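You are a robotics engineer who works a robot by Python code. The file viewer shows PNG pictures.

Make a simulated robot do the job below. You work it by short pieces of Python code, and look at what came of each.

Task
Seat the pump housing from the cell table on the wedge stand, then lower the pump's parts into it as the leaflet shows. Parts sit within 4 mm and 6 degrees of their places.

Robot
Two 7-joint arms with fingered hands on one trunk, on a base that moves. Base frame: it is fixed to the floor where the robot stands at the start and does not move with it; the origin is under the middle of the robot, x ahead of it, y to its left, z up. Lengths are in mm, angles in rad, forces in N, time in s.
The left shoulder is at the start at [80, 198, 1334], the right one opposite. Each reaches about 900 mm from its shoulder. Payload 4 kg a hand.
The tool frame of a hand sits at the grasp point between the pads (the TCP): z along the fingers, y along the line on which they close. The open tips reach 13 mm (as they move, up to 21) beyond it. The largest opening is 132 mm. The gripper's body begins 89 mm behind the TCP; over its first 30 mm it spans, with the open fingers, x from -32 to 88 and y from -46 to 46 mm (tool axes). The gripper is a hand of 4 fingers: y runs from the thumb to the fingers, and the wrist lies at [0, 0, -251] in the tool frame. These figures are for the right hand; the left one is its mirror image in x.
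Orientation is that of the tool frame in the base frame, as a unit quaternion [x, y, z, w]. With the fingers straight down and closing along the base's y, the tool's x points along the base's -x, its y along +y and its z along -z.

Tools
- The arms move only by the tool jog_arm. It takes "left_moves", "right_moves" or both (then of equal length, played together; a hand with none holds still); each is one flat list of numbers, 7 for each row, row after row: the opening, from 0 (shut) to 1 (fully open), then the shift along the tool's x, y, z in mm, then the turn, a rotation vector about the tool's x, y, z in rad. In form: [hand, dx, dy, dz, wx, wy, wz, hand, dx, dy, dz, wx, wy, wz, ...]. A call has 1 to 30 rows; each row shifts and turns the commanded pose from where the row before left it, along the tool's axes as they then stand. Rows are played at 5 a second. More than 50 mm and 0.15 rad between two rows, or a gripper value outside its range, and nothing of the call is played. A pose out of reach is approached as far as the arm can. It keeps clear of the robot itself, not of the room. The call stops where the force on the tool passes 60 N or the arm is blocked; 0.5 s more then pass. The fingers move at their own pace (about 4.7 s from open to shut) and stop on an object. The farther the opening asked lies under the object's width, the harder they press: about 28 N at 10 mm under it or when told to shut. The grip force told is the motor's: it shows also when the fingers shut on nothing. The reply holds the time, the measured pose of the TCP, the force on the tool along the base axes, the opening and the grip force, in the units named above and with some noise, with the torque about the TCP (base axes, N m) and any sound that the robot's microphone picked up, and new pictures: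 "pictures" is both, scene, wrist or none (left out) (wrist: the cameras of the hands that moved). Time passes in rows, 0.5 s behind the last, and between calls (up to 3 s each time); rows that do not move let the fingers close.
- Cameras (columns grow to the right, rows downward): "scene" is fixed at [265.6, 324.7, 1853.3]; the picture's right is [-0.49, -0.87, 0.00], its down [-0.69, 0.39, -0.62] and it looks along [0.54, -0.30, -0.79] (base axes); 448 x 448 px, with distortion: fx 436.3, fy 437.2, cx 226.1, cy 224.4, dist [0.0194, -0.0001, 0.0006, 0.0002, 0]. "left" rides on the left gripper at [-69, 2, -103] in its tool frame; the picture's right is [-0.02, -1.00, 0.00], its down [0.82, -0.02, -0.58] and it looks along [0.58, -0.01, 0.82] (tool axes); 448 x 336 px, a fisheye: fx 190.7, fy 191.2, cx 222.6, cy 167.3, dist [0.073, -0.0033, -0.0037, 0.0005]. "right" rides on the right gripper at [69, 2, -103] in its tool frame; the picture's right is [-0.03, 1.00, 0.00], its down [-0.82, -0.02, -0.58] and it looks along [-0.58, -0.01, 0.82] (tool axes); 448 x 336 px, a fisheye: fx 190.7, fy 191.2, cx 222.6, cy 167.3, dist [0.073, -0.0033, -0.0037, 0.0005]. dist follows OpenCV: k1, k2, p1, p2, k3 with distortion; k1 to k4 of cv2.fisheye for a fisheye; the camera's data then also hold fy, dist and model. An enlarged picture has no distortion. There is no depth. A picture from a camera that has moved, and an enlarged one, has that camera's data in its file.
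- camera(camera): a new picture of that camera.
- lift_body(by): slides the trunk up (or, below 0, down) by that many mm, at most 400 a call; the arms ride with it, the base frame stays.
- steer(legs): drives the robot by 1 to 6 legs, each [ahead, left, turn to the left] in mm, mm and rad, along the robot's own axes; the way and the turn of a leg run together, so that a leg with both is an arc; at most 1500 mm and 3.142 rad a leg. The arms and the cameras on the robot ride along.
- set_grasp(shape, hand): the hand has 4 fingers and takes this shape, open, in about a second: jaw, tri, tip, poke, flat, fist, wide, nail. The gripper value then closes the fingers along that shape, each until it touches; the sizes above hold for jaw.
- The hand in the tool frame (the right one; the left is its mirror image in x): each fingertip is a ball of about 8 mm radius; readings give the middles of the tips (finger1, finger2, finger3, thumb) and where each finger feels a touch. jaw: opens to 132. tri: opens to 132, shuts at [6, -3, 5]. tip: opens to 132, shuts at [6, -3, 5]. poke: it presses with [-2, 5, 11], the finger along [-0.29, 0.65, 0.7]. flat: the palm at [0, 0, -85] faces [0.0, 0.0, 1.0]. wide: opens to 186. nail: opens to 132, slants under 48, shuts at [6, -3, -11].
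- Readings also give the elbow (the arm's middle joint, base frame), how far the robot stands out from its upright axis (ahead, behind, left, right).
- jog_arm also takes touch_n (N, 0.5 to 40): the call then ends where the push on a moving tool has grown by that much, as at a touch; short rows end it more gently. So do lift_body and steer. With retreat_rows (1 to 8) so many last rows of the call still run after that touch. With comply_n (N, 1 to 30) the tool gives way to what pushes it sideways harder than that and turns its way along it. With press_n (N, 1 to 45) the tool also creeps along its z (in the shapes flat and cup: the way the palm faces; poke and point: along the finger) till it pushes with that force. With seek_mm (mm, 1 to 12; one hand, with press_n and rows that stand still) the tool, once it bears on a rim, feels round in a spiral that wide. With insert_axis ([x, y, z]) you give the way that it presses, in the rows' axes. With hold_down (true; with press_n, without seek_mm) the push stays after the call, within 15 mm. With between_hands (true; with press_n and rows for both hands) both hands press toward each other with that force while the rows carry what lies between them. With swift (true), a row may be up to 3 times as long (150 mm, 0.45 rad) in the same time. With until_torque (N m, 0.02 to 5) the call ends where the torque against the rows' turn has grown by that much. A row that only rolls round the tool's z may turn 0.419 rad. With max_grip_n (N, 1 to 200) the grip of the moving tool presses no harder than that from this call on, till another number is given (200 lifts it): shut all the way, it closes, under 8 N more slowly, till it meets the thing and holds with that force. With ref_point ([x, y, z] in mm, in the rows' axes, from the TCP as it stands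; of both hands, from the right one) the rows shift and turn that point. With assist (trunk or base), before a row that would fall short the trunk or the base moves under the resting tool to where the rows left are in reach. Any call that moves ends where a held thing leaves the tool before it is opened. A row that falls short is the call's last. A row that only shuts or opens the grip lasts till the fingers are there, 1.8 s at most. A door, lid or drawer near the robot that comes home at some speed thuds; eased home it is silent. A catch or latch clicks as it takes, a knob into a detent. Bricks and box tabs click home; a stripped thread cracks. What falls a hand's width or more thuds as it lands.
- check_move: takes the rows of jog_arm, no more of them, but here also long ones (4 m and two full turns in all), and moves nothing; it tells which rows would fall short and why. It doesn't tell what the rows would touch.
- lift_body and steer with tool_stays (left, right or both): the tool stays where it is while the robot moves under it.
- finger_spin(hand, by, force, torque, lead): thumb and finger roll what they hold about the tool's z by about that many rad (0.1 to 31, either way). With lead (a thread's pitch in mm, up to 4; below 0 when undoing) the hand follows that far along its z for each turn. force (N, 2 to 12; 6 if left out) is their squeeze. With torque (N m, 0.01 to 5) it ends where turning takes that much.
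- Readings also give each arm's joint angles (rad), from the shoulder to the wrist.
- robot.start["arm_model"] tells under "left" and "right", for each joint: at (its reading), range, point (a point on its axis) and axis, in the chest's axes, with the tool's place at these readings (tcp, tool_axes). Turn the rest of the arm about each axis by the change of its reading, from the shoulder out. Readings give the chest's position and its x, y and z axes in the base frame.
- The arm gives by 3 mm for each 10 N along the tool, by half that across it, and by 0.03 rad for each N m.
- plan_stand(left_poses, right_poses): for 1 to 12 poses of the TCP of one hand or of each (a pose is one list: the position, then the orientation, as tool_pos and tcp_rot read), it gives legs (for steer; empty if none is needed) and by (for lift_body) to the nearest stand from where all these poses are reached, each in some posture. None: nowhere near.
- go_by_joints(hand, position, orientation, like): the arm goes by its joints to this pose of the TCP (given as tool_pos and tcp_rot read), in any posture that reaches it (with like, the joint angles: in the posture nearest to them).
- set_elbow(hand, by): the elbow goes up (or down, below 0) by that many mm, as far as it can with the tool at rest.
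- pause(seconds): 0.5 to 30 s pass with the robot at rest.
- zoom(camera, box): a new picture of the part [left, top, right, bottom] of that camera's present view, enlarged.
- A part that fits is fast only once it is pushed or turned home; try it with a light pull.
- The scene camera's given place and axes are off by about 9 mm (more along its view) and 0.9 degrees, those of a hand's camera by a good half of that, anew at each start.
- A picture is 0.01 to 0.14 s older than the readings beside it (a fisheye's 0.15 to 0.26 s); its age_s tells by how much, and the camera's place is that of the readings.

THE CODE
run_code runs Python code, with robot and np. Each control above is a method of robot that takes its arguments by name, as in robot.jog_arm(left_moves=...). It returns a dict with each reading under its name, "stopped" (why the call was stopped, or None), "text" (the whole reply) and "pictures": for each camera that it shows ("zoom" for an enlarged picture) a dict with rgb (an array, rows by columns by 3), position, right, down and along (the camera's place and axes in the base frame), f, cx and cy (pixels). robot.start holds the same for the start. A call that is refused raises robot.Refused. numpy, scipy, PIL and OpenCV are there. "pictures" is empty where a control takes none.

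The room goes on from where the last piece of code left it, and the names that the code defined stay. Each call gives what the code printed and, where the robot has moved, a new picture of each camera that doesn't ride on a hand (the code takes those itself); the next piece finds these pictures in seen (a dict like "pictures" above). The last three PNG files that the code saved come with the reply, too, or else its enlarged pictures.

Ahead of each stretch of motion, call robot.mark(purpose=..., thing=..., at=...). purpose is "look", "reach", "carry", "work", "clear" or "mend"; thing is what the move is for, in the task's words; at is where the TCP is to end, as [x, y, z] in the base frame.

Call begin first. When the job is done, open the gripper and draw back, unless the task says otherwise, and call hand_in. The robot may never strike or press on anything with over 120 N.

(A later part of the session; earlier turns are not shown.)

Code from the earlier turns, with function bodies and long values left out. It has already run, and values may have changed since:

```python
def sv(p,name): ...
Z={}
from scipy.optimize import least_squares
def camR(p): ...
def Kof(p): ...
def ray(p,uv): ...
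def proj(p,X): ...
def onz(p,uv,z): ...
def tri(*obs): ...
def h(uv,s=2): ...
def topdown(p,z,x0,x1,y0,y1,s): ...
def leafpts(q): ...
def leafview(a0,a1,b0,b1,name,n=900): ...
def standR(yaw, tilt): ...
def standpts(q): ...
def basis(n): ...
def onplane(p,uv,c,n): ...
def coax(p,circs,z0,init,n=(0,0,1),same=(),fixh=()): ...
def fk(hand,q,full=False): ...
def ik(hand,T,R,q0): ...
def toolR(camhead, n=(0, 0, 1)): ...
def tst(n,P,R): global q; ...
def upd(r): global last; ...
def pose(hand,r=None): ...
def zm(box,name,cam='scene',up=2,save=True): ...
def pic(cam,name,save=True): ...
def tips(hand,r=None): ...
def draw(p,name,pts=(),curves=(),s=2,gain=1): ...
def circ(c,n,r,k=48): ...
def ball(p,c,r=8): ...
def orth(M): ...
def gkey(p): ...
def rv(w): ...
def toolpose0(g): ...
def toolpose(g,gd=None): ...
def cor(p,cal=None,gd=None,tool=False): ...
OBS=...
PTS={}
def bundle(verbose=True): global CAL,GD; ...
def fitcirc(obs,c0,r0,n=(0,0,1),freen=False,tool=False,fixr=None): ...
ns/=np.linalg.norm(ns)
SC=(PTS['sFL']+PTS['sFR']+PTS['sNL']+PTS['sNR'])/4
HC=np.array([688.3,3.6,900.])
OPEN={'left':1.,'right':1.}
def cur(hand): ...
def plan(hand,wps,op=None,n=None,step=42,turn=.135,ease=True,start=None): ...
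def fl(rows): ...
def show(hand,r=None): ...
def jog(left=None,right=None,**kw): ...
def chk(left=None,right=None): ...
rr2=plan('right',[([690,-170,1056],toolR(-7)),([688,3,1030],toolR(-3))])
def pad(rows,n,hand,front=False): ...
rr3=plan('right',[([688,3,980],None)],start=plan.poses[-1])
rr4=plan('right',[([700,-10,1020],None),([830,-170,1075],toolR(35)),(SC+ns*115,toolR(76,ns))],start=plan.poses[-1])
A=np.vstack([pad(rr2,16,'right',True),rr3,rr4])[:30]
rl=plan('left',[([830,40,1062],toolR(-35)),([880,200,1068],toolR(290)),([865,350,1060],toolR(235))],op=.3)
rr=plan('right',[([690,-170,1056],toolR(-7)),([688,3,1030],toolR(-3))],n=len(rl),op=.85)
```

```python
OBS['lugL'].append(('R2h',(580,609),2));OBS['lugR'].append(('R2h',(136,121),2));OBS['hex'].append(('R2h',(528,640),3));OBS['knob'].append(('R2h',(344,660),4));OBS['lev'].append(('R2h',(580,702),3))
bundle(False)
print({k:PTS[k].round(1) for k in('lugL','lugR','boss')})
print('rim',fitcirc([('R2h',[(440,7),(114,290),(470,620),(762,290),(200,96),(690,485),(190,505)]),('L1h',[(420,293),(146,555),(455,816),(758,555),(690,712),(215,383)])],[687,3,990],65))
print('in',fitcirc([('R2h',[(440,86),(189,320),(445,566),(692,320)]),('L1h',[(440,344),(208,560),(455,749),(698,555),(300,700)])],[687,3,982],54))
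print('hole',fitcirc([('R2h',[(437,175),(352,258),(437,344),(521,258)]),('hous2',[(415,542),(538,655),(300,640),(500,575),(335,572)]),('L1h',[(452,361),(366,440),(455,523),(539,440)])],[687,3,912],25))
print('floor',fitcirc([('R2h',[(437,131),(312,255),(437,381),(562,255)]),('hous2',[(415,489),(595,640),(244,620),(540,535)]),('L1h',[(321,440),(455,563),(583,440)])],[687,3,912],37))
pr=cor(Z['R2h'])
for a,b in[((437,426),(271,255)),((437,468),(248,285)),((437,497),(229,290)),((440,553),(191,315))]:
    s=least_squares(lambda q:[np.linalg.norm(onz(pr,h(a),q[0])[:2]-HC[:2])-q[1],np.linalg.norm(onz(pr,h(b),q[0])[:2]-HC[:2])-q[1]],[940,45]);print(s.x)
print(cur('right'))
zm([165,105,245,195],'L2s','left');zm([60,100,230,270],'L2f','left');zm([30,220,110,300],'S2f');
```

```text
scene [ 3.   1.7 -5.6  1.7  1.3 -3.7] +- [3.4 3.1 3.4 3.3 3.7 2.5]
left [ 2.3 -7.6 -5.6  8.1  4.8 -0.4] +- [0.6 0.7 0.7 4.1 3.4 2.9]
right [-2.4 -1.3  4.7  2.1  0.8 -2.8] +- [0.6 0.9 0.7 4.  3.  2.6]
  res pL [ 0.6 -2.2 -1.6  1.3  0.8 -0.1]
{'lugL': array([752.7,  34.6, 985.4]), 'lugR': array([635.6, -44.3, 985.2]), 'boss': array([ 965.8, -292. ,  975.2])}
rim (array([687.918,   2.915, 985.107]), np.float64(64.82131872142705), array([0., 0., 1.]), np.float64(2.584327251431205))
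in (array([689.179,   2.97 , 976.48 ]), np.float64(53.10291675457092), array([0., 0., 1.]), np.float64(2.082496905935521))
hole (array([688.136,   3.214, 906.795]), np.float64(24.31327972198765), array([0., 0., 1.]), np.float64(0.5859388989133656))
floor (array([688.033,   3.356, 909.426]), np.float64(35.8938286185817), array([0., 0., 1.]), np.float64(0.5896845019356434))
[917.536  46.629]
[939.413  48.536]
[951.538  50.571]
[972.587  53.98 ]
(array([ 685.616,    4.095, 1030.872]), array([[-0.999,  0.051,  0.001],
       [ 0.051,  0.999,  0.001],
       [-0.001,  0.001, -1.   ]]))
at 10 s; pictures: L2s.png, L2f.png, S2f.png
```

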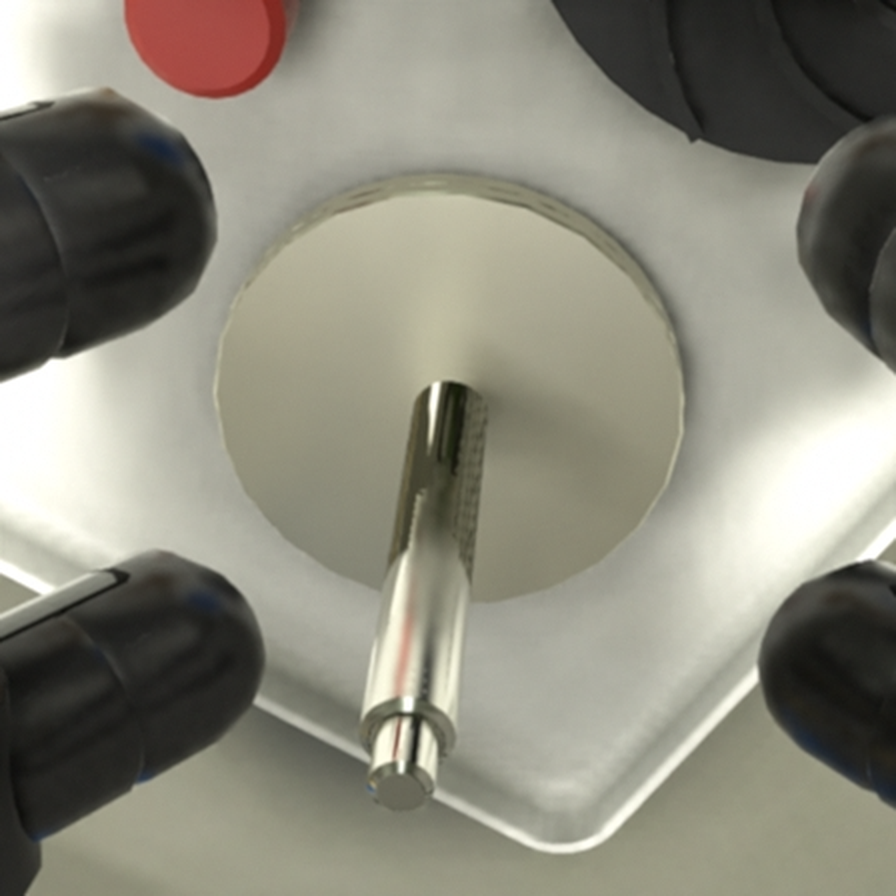

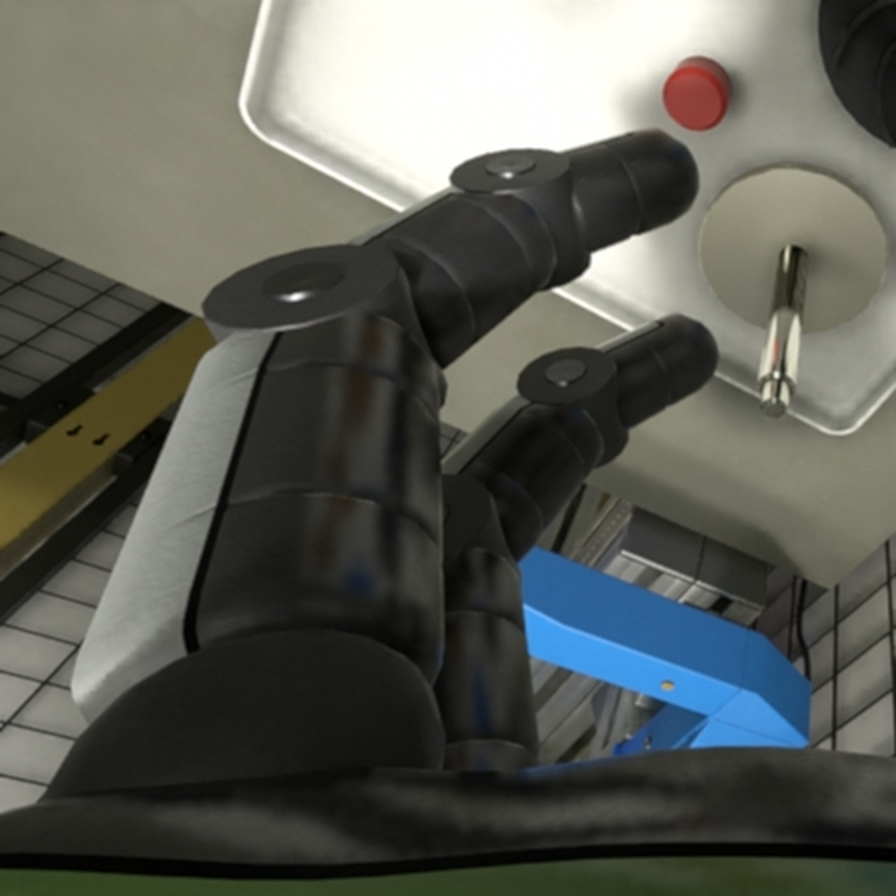

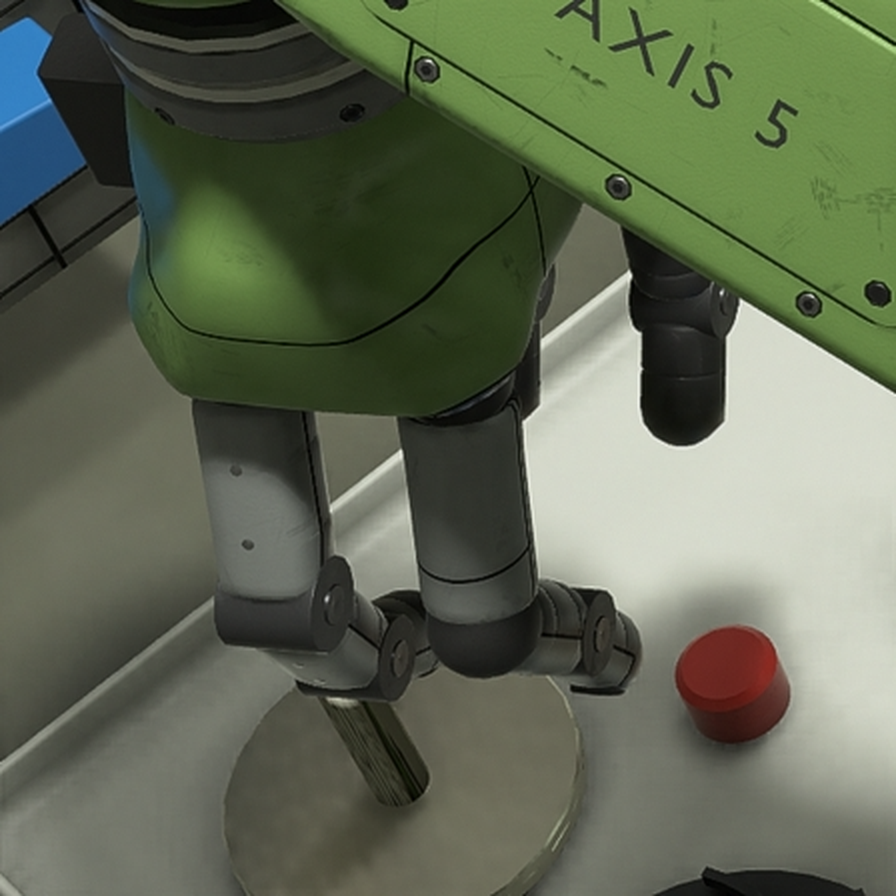

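```python
HC=np.array([688.1,3.3,900.])
for k in('R2h','L1h','hous2'):
    draw(cor(Z[k]),'o'+k,curves=[circ(HC+[0,0,88],(0,0,1),64.8,90),circ(HC+[0,0,80],(0,0,1),53.5,90),circ(HC+[0,0,8],(0,0,1),24.3)])
print({k:v for k,v in Z['R2h'].items() if k not in('rgb','rd')})
```

```text
{'position': array([ 617.1,    8.6, 1134.3]), 'right': array([0.076, 0.997, 0.   ]), 'down': array([ 0.813, -0.062,  0.579]), 'along': array([ 0.577, -0.044, -0.816]), 'f': 381.9, 'cx': 217.3, 'cy': 256.8, 'age_s': 0.205, 'cam': 'right'}
at 10 s; pictures: oR2h.png, oL1h.png, ohous2.png
```

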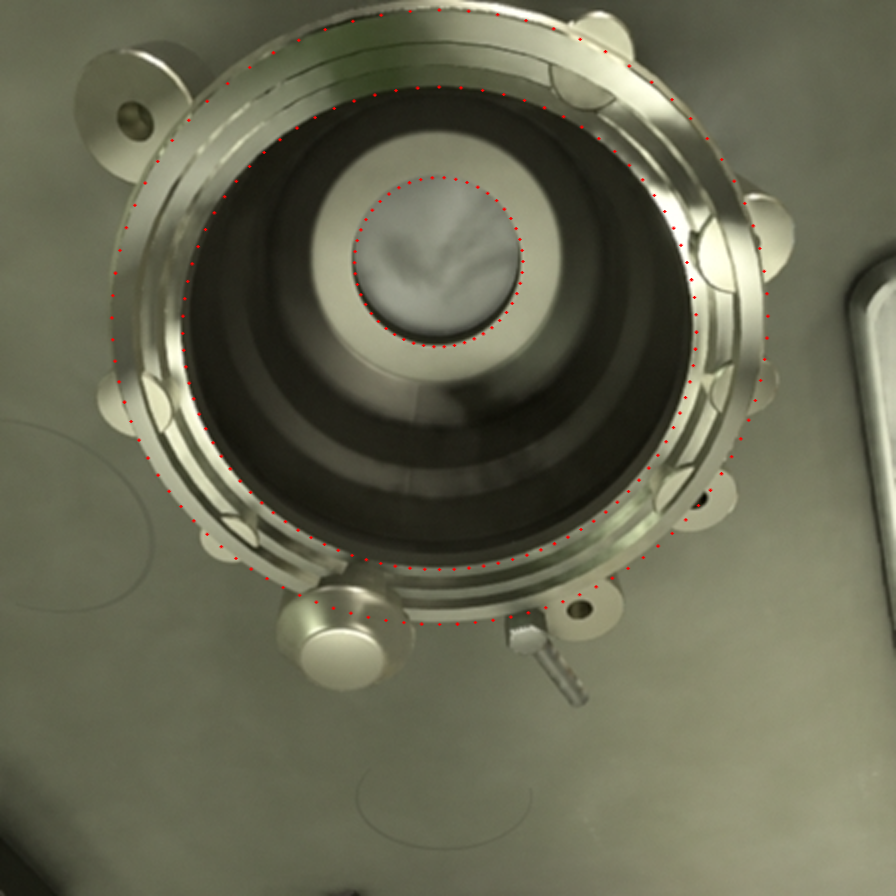

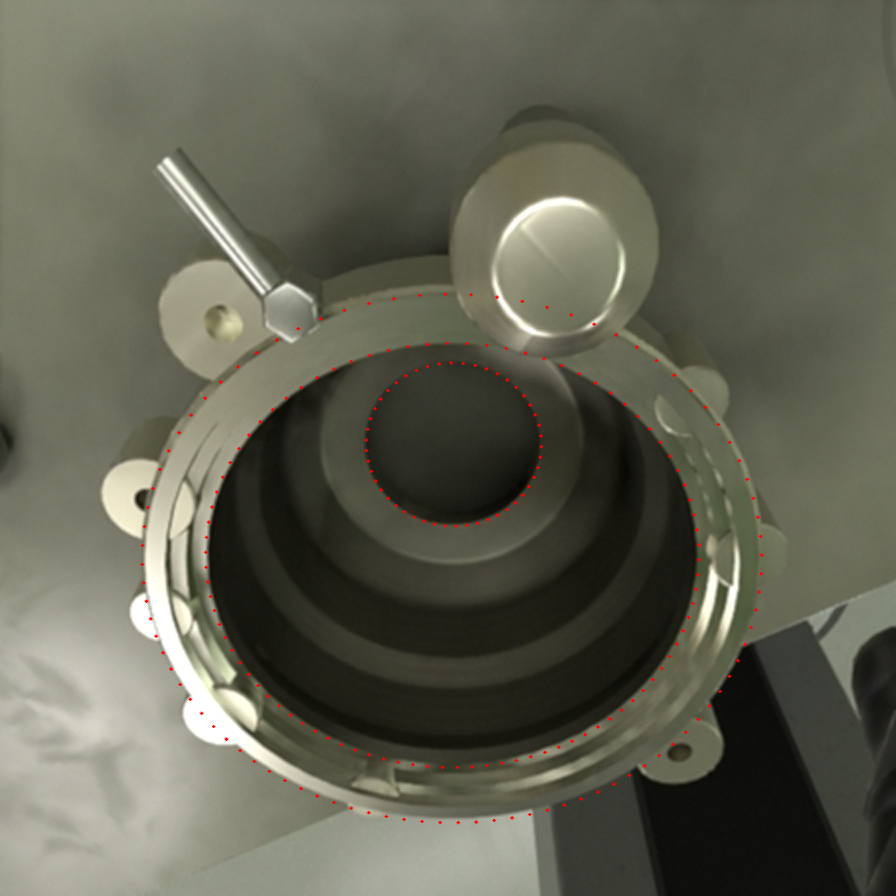

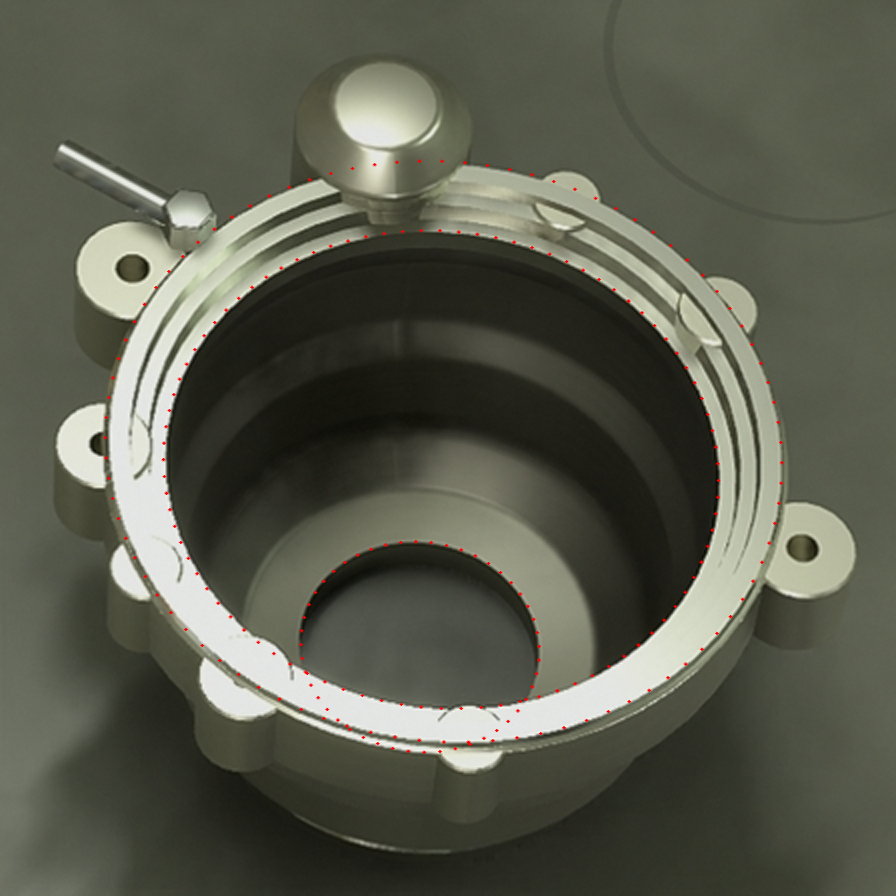

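```python
def still(op,n=1): 
    z=np.zeros((n,7));z[:,0]=op;return z
robot.mark(purpose='reach',thing='pump housing',at=[689,3,979])
rr=plan('right',[([689,3.2,979],toolR(-3))],step=20)
jog(right=np.vstack([rr,still(.58),still(.58,2)]))
cur('right');pic('right','R3');zm([95,45,355,305],'R3h','right');
```

```text
right t 12.9 stop None [688.7   3.6 979.3] z [ 0.  0. -1.] xh 177.3 F [-1.3, 1.3, 0.4] M [0.04, 0.08, 0.14] w 121.6 g 28.5 
  tips [[18.0, 66.7, 4.5], [-18.0, 67.7, 5.3], [-17.5, -66.9, 4.8], [19.1, -70.5, 6.3]] q [-0.991, 0.162, 0.904, 0.785, 2.272, 2.342, 1.564] chest [307.1, -147.8, 1398.4]
  | left_mean force: [0.05, -0.21, 0.28]
  | right_mean force: [-0.28, 2.09, 0.21]
  | right_touch: [[18.4, 62.9, 3.0], [-19.6, 63.7, 3.2], [-16.8, -63.8, 3.3], [18.1, -63.8, -4.7]]
  | right joints allow a turn about the tool's z of: [1.571, -4.712]
at 13 s; pictures: scene, R3.png, R3h.png
```

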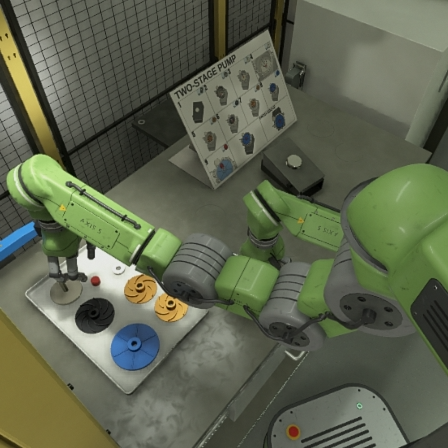

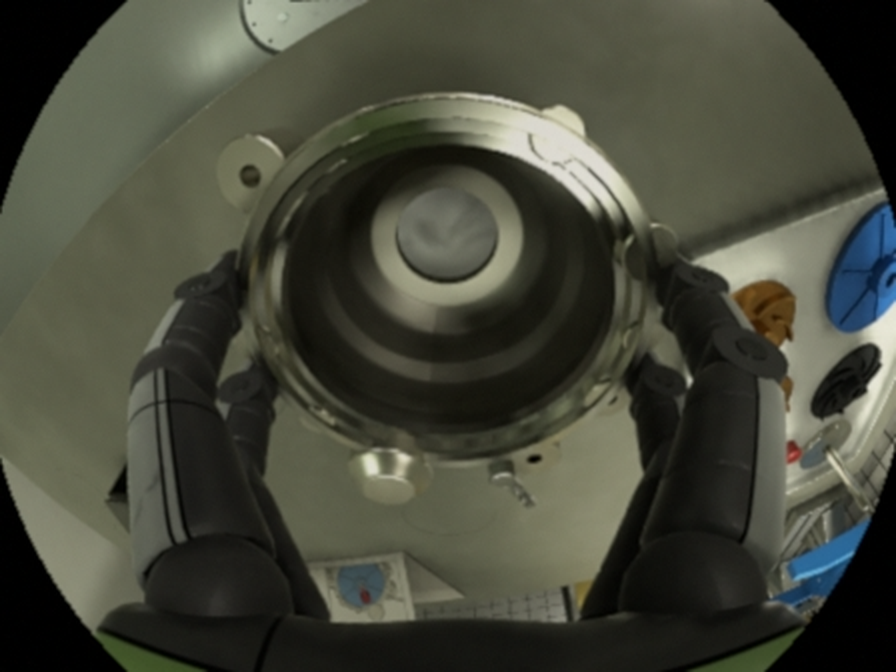

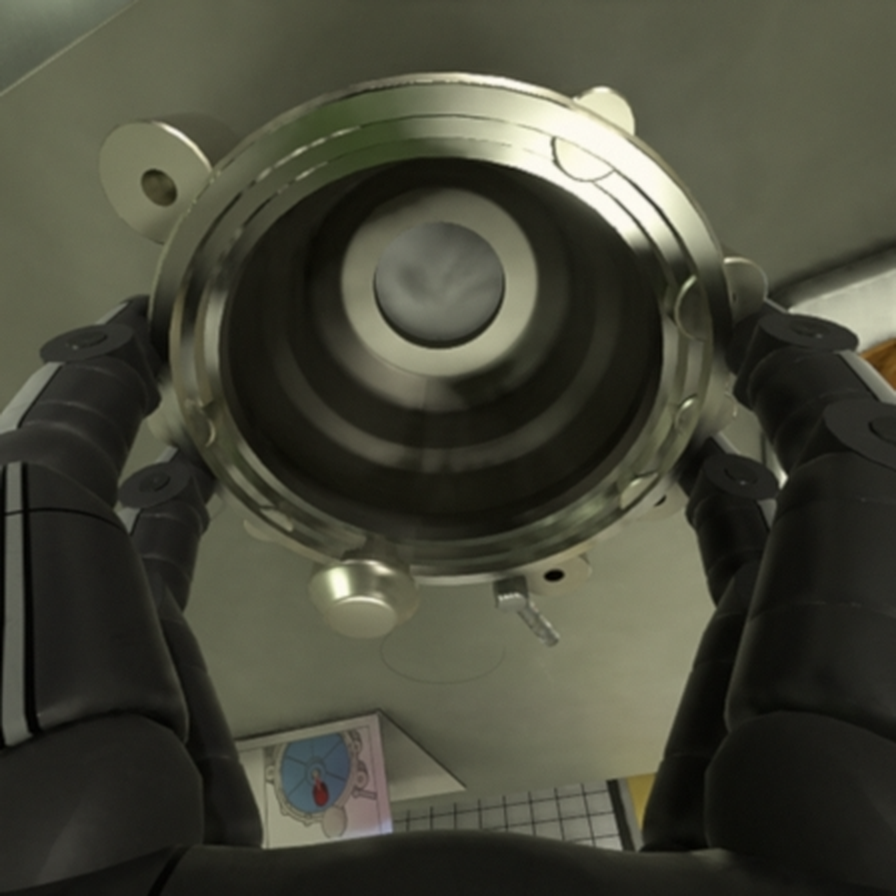

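```python
BOSS=PTS['boss']-ns*12.3
Rh=toolR(-2.7+79,ns)
robot.mark(purpose='carry',thing='pump housing',at=fl(BOSS+ns*79.3))
r=jog(right=plan('right',[([689,3,1005],None)],step=14))
if r['stopped'] is None and r['right_gripper_width']>118 and abs(r['right_contact_force'][2])<20:
    rr=plan('right',[([750,-60,1062],toolR(15)),([860,-215,1088],toolR(55,ns+[0,0,.6])),(BOSS+ns*(79.3+30),Rh)],step=32,turn=.1);chk(right=rr)
    jog(right=np.vstack([rr,still(.58,2)]))
cur('right');pic('right','R4');zm([95,45,355,305],'R4h','right');zm([178,72,268,162],'R4b','right');
```

```text
right t 13.8 stop None [ 688.8    1.8 1005.7] z [-0.006  0.    -1.   ] xh 177.0 F [-0.5, 0.3, -15.9] M [0.06, 0.18, -0.01] w 121.7 g 28.1 
  tips [[18.0, 66.7, 4.5], [-17.8, 66.9, 4.7], [-17.5, -66.9, 4.8], [19.1, -70.5, 6.3]] q [-0.99, 0.147, 0.988, 0.766, 2.206, 2.438, 1.497] chest [308.4, -147.5, 1397.8]
  | right_touch: [[18.7, 62.5, 2.7], [-19.1, 63.6, 3.3], [-17.6, -62.3, 2.8], [19.0, -64.0, -5.5]]
  | right joints allow a turn about the tool's z of: [1.745, -4.712]
every row is in reach
right fingertips at the last pose, as now bent (base frame): [[878.0, -296.0, 1051.0], [886.0, -261.0, 1055.0], [1013.0, -293.0, 1083.0], [1008.0, -330.0, 1079.0]]
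right t 18.3 stop None [ 943.7 -294.9 1074.4] z [ 0.222  0.032 -0.975] xh -103.5 F [0.2, 0.3, -15.4] M [-0.17, 0.19, -0.02] w 121.7 g 27.9 
  tips [[18.0, 66.7, 4.5], [-17.8, 66.9, 4.7], [-17.5, -66.9, 4.8], [19.1, -70.5, 6.3]] q [-0.279, 0.394, 1.1, 0.372, 2.487, 2.004, -0.318] chest [311.1, -150.4, 1400.4]
  | left_mean force: [-0.05, -0.27, -0.13]
  | right_mean force: [0.24, -0.18, -15.52]
  | right_touch: [[19.1, 62.8, 3.4], [-19.1, 64.5, 4.1], [-16.7, -62.8, 2.9], [19.0, -63.9, -7.0]]
  | right joints allow a turn about the tool's z of: [3.491, -2.793]
at 18 s; pictures: scene, R4.png, R4h.png, R4b.png
```

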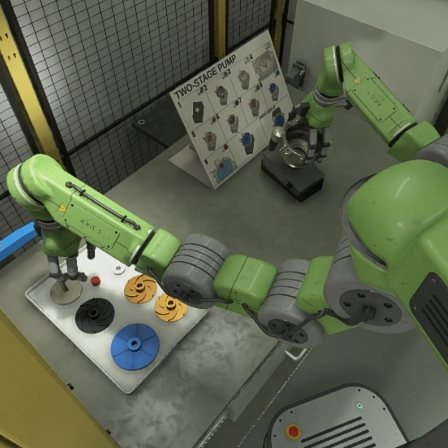

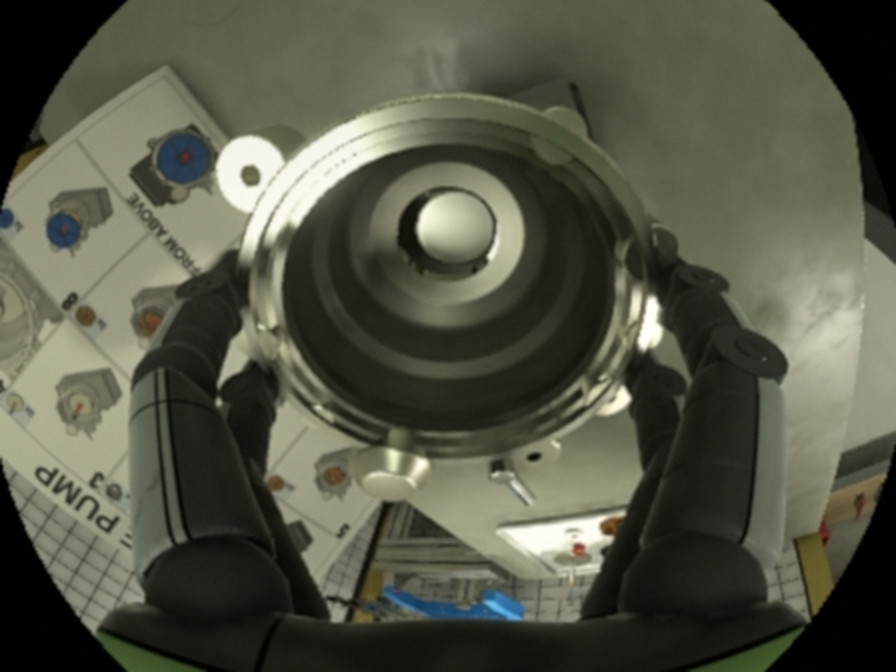

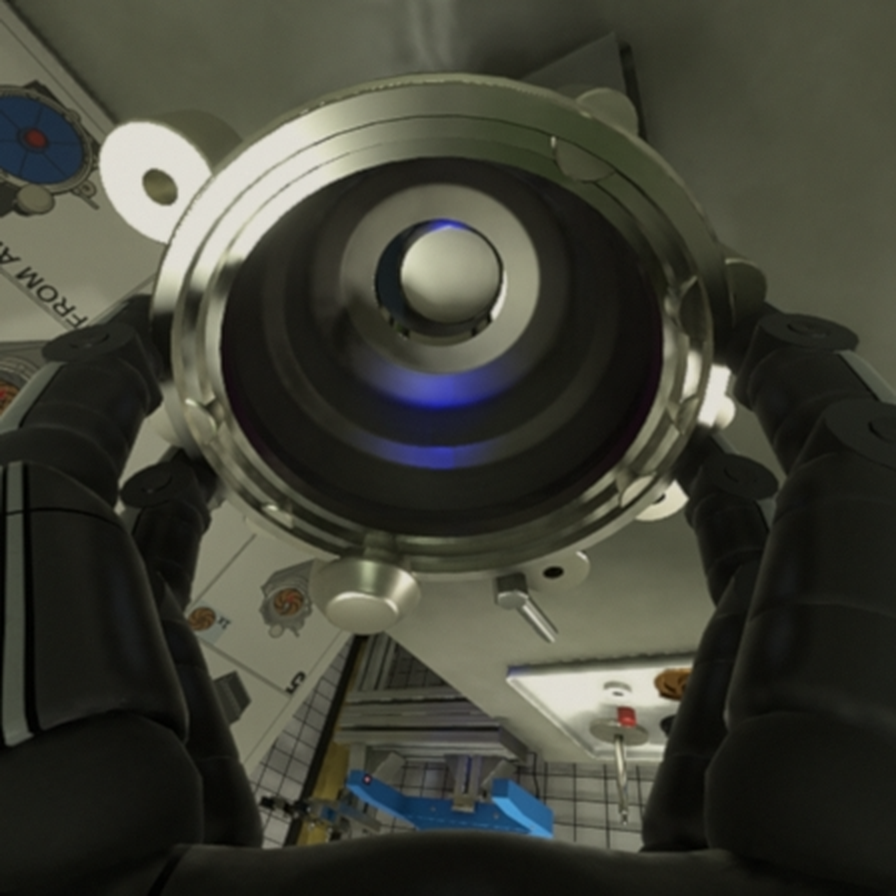

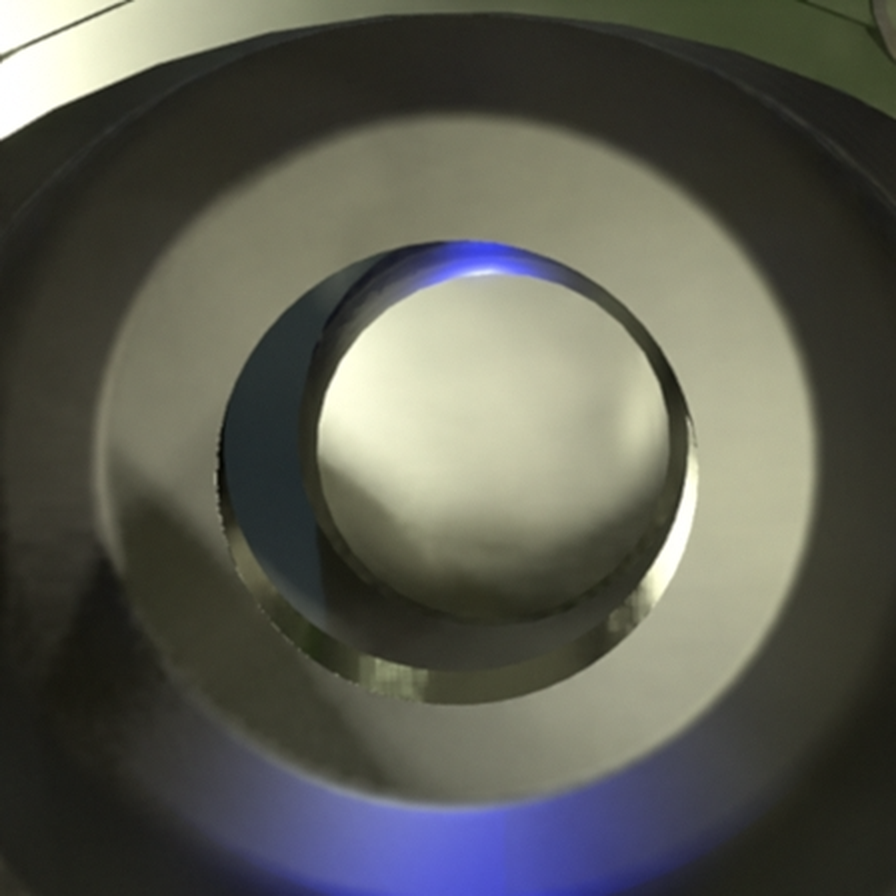

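```python
T,R=cur('right');print(T,R[:,2],ns)
hole=fitcirc([('R4b',[(458,240),(217,475),(457,704),(698,475),(290,305),(625,305),(280,632),(635,632)])],[0,0,71],24.3,tool=True,fixr=24.3);print('hole',hole)
bs=fitcirc([('R4b',[(492,274),(318,445),(494,619),(670,445),(370,322),(618,322)])],[0,0,100],20.2,tool=True,fixr=20.3);print('boss',bs, T+R@bs[0])
print('boss expected in tool',R.T@(PTS['boss']-T))
pt=cor(Z['R4b'],tool=True)
for zz in(100,102,104): 
    P=onplane(pt,h([(492,274),(318,445),(494,619),(670,445)]),[0,0,zz],np.array([0,0,1.]));print(zz,(P[0]+P[2])[0]/2,(P[1]+P[3])[1]/2,np.linalg.norm(P[1]-P[3])/2)
for zz in(70,71.5,73): 
    P=onplane(pt,h([(458,240),(217,475),(457,704),(698,475)]),[0,0,zz],np.array([0,0,1.]));print(zz,(P[0]+P[2])[0]/2,(P[1]+P[3])[1]/2,np.linalg.norm(P[1]-P[3])/2)
for k,uv in(('R3h',[(440,221),(374,284),(440,347),(506,284)]),('R4h',[(441,219),(375,281),(441,344),(507,281)])):
    P=onplane(cor(Z[k],tool=True),h(uv),[0,0,71.5],np.array([0,0,1.]));print(k,(P[0]+P[2])[0]/2,(P[1]+P[3])[1]/2)
zm([255,110,340,195],'S4');
```

```text
[ 943.592 -295.151 1074.031] [ 0.221  0.031 -0.975] [-0.217 -0.036  0.976]
hole (array([ 2.341, -0.155, 72.117]), np.float64(24.299955027802337), array([0., 0., 1.]), np.float64(0.23508830896043165))
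boss (array([-3.33 ,  3.966, 97.968]), np.float64(20.29997339046435), array([0., 0., 1.]), np.float64(0.1788847662952655)) [ 962.278 -287.878  977.997]
boss expected in tool [  0.136   0.231 101.357]
100 -4.110544665789195 4.098613064742668 20.418760617691337
102 -4.825009897957866 4.13620820042795 20.624407967806082
104 -5.53947513012654 4.173803336113233 20.83005531792083
70 3.2271074809570663 -0.11782551813775477 23.93127617841299
71.5 2.6611898701364005 -0.1221286098897032 24.144212714899712
73 2.095272259315731 -0.12643170164165163 24.357149251386435
R3h 2.194799899611965 -0.3204089339825522
R4h 3.169796756299249 0.06397662752578093
at 18 s; pictures: S4.png
```

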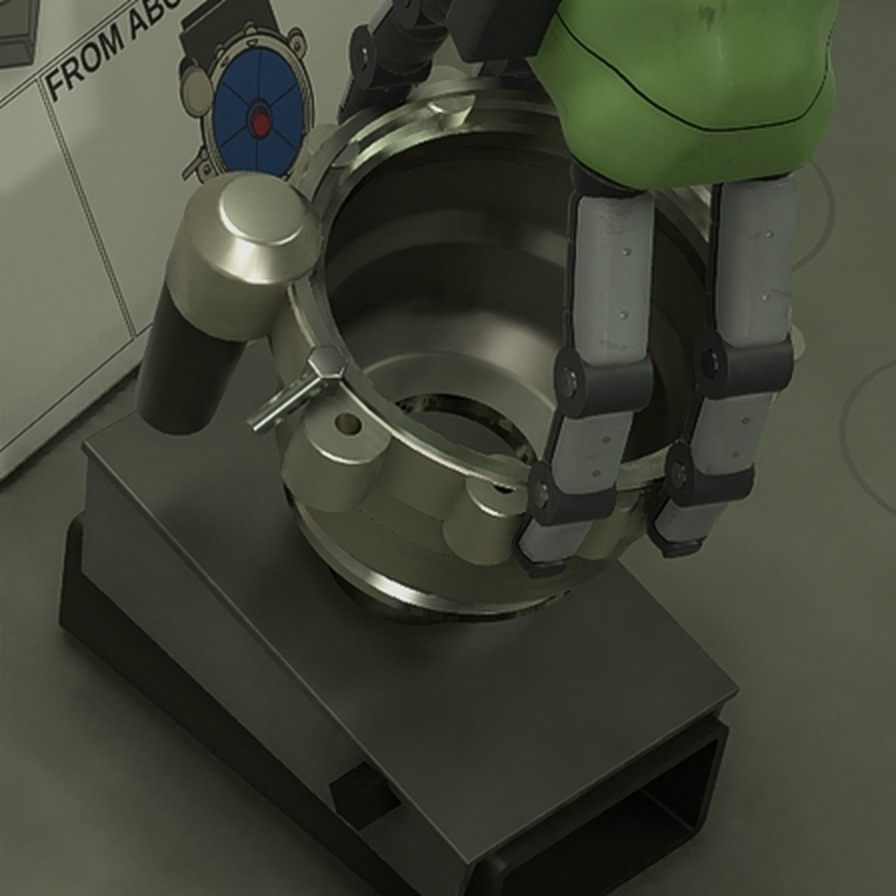

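```python
OBS['boss'].append(('R4b',(494,446),3));OBS['sNR'].append(('R4h',(613,33),2));OBS['washer'].append(('R4h',(617,688),2))
OBS['lugL4']=[('S4',(348,423),2),('R4h',(553,572),2)];OBS['hex4']=[('S4',(327,361),3),('R4h',(511,598),3)];OBS['knob4']=[('S4',(258,208),4),('R4h',(363,612),4)]
OBS['lfcap'].append(('R4h',(33,137),3))
OBS['shaftT']=[('shaft',(147,233),2),('L2s',(400,791),3),('R4h',(625,821),3)]
OBS['cap']=[('small',(343,437),3),('L2f',(694,98),3)]
bundle()
T,R=cur('right');print('boss expected in tool',R.T@(PTS['boss']-T))
```

```text
scene [ 5.1  3.2 -4.9  0.4  3.6 -4.7] +- [2.6 2.5 2.5 2.2 2.9 1.7]
left [ 2.3 -7.3 -5.6 10.5  5.2  0.2] +- [0.6 0.6 0.6 3.5 3.  2.6]
right [-1.5 -2.   5.  -1.5 -2.4 -5.2] +- [0.6 0.8 0.6 3.1 2.2 2.1]
  res pL [ 0.7 -2.1 -1.6  1.8  0.9  0. ]
lugL [752.4  34.6 985.6] [0.5 0.5 0.8]
lugR [635.3 -44.2 985.7] [0.5 0.5 0.8]
hex [754.7  20.5 993.3] [0.6 0.5 1. ]
knob [755.5 -25.5 995.9] [0.7 0.6 1.2]
lev [780.4  34.5 990.8] [0.6 0.5 1.1]
sFL [1032.2 -227.7  983.1] [1.2 0.8 1.2]
sFR [1048.8 -328.9  983.2] [1.4 0.9 1.3]
sNR [ 893.4 -352.4  947.8] [0.9 0.7 1.1]
sNL [ 878.4 -251.9  947.9] [0.9 0.7 1.1]
boss [ 961.7 -289.9  978.5] [0.8 0.7 1.2]
washer [916.9 272.3 910.5] [1.1 0.8 1.7]
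imp1 [837.7 246.2 922.2] [0.9 0.8 1.3]
imp2 [757.7 200.9 922.2] [0.7 0.7 1.3]
dif [824.5 366.5 919.8] [1.2 0.9 2. ]
cover [706.5 313.3 923.4] [1.  0.8 1.9]
trayNR [702.9 128.2 915.6] [1.5 1.5 2.8]
trayNL [615.7 366.1 916.1] [1.5 1.5 2.4]
led [ 144.  -125.1  252.5] [3.  2.8 9.6]
scr [203.  107.8 250.2] [2.4 2.4 8.7]
lfcap [1169.8 -383.3  933.8] [2.2 1.3 2. ]
lugL4 [ 924.8 -227.7 1076.2] [0.7 0.8 0.9]
hex4 [ 937.1 -228.6 1086.2] [0.9 1.  1. ]
knob4 [ 981.1 -236.6 1098.2] [1.2 1.2 1.2]
shaftT [ 920.1  404.9 1004.4] [1.3 1.  1.8]
cap [908.3 334.3 919.9] [2.6 0.9 4.2]
boss expected in tool [-1.564  4.122 97.274]
at 18 s; pictures: none, as the robot has not moved
```

```python
robot.mark(purpose='carry',thing='pump housing',at=fl(T+R@[-5.4,4.1,30]))
jog(right=[[.58,-3.2,2.4,7,0,0,0],[.58,-2.2,1.7,7,0,0,0]])
cur('right');zm([178,72,268,162],'R5b','right');
```

```text
right t 19.2 stop None [ 945.3 -289.4 1059. ] z [ 0.222  0.032 -0.975] xh -103.5 F [-0.9, 0.1, -16.2] M [-0.16, 0.15, 0.02] w 121.7 g 28.0 
  tips [[18.0, 66.7, 4.5], [-17.8, 66.9, 4.7], [-17.5, -66.9, 4.8], [19.1, -70.5, 6.3]] q [-0.291, 0.394, 1.059, 0.386, 2.505, 1.965, -0.286] chest [311.5, -150.4, 1400.4]
  | right_touch: [[19.2, 62.4, 3.6], [-18.7, 63.4, 4.2], [-17.2, -63.0, 3.0], [19.0, -63.9, -6.2]]
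  | right joints allow a turn about the tool's z of: [3.491, -2.793]
at 19 s; pictures: scene, R5b.png
```

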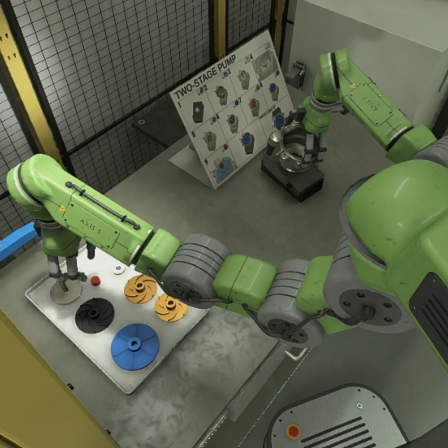

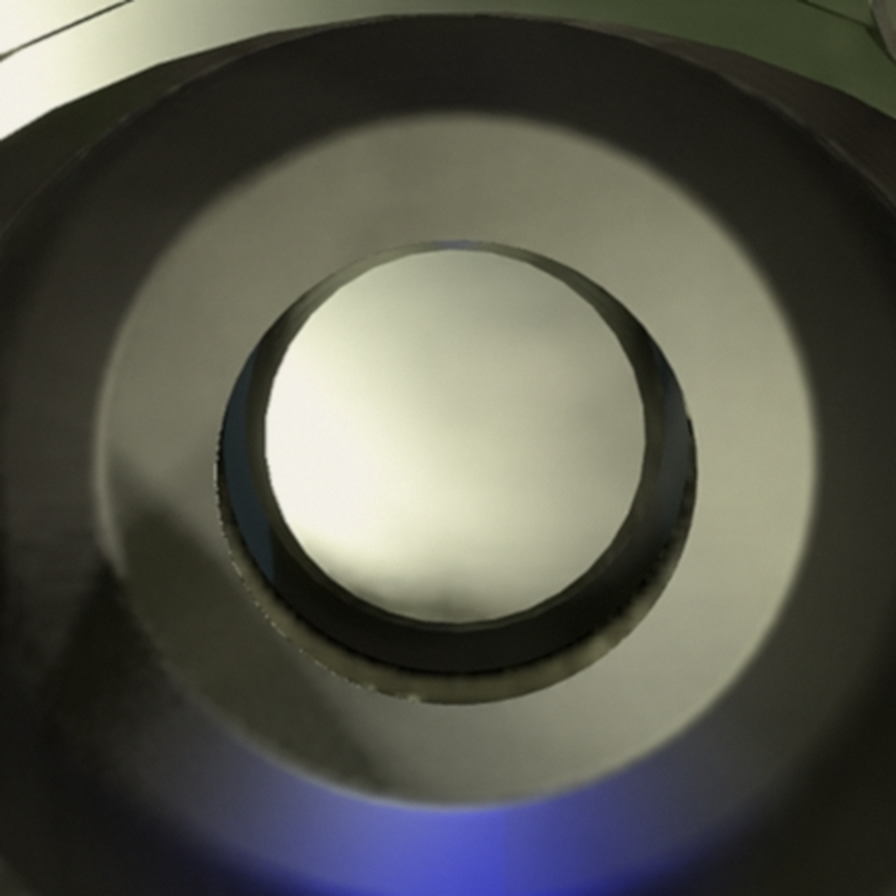

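```python
hole=fitcirc([('R5b',[(458,240),(217,475),(457,704),(698,475),(290,305),(625,305),(280,632),(635,632)])],[0,0,71],24.3,tool=True,fixr=24.3);print('hole',hole)
bs=fitcirc([('R5b',[(456,250),(265,435),(456,623),(646,435),(322,302),(590,302)])],[0,0,85],20.2,tool=True,fixr=20.25);print('boss',bs)
d=bs[0]-hole[0];print(d)
if np.hypot(*d[:2])<1.6:
    rows=[[.58,d[0]*.7,d[1]*.7,3,0,0,0]]+[[.58,0,0,3,0,0,0]]*3+[[.58,0,0,1.5,0,0,0]]*8
    r=jog(right=rows,touch_n=12)
    T,R=cur('right');zm([178,72,268,162],'R6b','right');zm([255,110,340,195],'S6');print('above boss top',(T-PTS['boss'])@ns)
```

```text
hole (array([ 2.703, -0.07 , 72.115]), np.float64(24.299955517757613), array([0., 0., 1.]), np.float64(0.2202074388506432))
boss (array([ 3.127, -0.2  , 83.571]), np.float64(20.249989829266973), array([0., 0., 1.]), np.float64(0.10802139935090338))
[ 0.423 -0.129 11.457]
right t 21.7 stop stopped in row 10 (right hand): the force on the tool changed by as much as was asked; the commanded pose now lies on the row's line, as far along as the tool got [ 947.6 -287.8 1047.1] z [ 0.222  0.035 -0.974] xh -103.3 F [-0.8, -1.5, -11.4] M [-0.13, 0.16, 0.07] w 121.7 g 27.7 
  tips [[18.0, 66.7, 4.5], [-17.9, 68.0, 5.2], [-17.5, -66.9, 4.8], [19.1, -70.5, 6.3]] q [-0.291, 0.407, 1.014, 0.391, 2.525, 1.927, -0.267] chest [310.4, -150.2, 1399.0]
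  | right_touch: [[19.5, 63.1, 3.5], [-19.1, 64.7, 4.0], [-17.8, -63.6, 3.2], [18.4, -64.4, -5.8]]
  | right joints allow a turn about the tool's z of: [3.316, -2.793]
  | stopped in row 10 (right hand): the force on the tool changed by as much as was asked; the commanded pose now lies on the row's line, as far along as the tool got
above boss top 69.87014856401119
at 22 s; pictures: scene, R6b.png, S6.png
```

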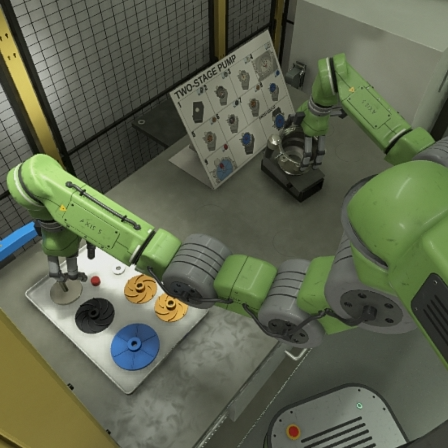

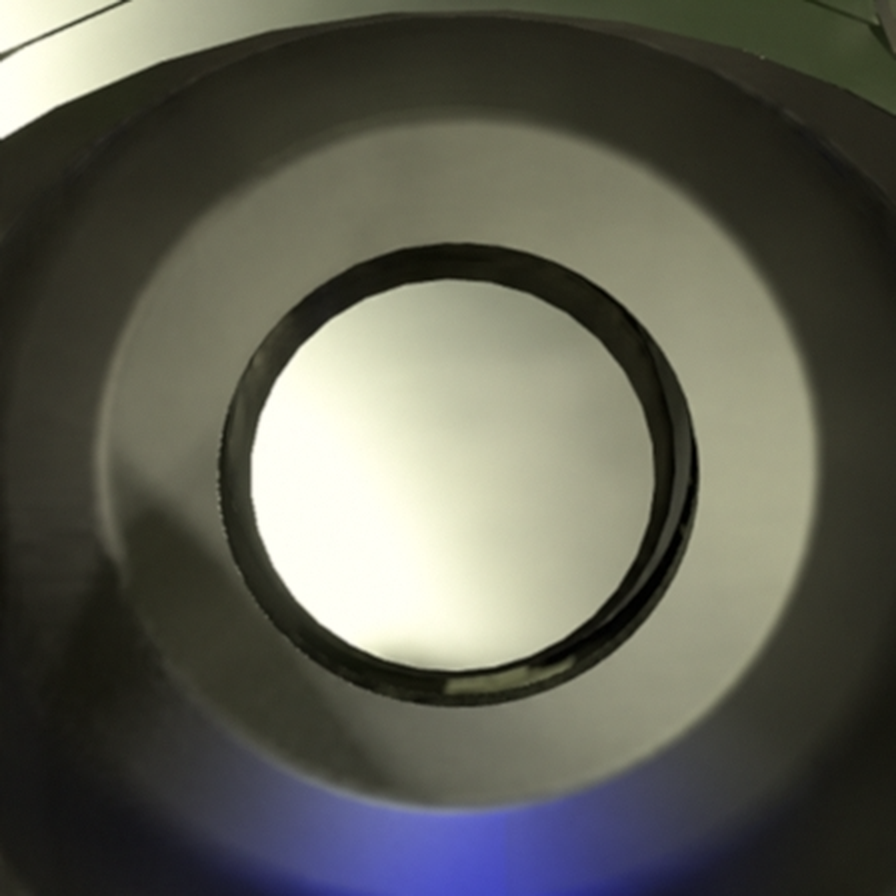

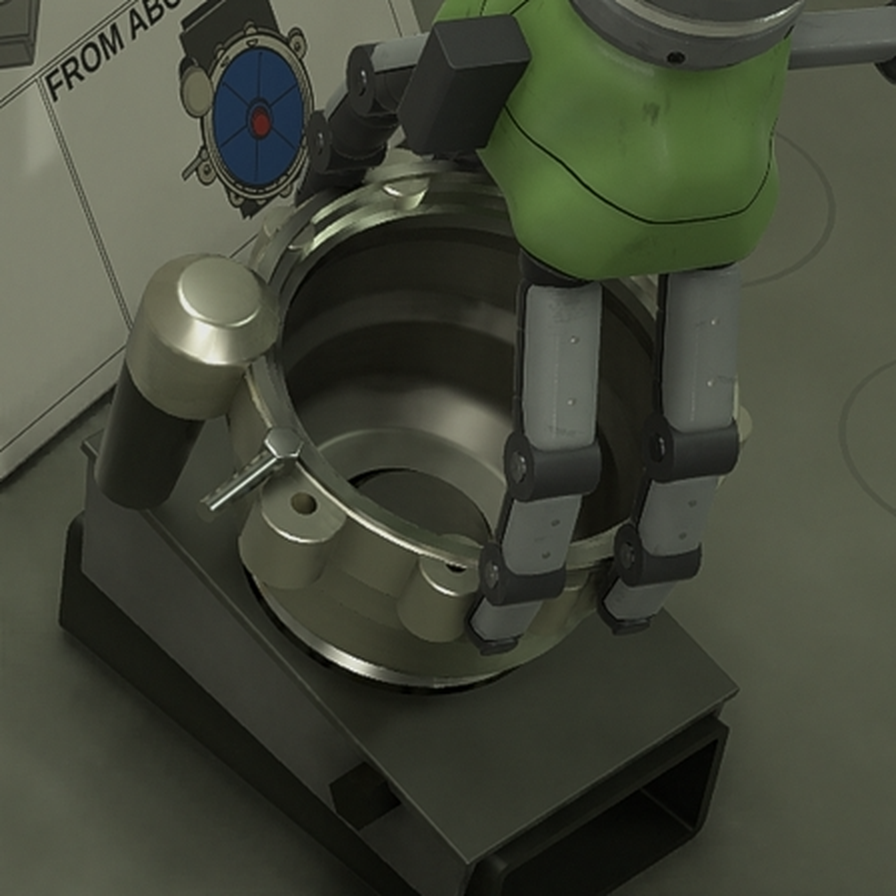

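```python
r=jog(right=[[.58,0,0,2,0,0,0]]*3+still(.58,2).tolist())
T,R=cur('right');zm([178,72,268,162],'R7b','right');zm([255,110,340,195],'S7');print('above boss top',(T-PTS['boss'])@ns);zm([95,45,355,305],'R7h','right');
```

```text
right t 22.7 stop None [ 948.  -288.3 1046.6] z [ 0.224  0.037 -0.974] xh -103.3 F [-3.6, -5.5, -4.8] M [-0.01, 0.26, 0.09] w 121.6 g 28.3 
  tips [[18.0, 66.7, 4.5], [-17.9, 68.0, 5.2], [-17.5, -66.9, 4.8], [19.1, -70.5, 6.3]] q [-0.29, 0.415, 1.004, 0.391, 2.532, 1.92, -0.264] chest [306.7, -151.4, 1399.1]
  | left_mean force: [-0.18, -0.05, 0.08]
  | right_mean force: [-4.61, -5.22, -3.91]
  | right_touch: [[18.7, 63.2, 2.8], [-20.0, 64.5, 3.9], [-17.6, -63.4, 3.2], [18.8, -63.4, -5.6]]
  | right joints allow a turn about the tool's z of: [3.316, -2.793]
above boss top 68.97984742948245
at 23 s; pictures: scene, R7b.png, S7.png, R7h.png
```

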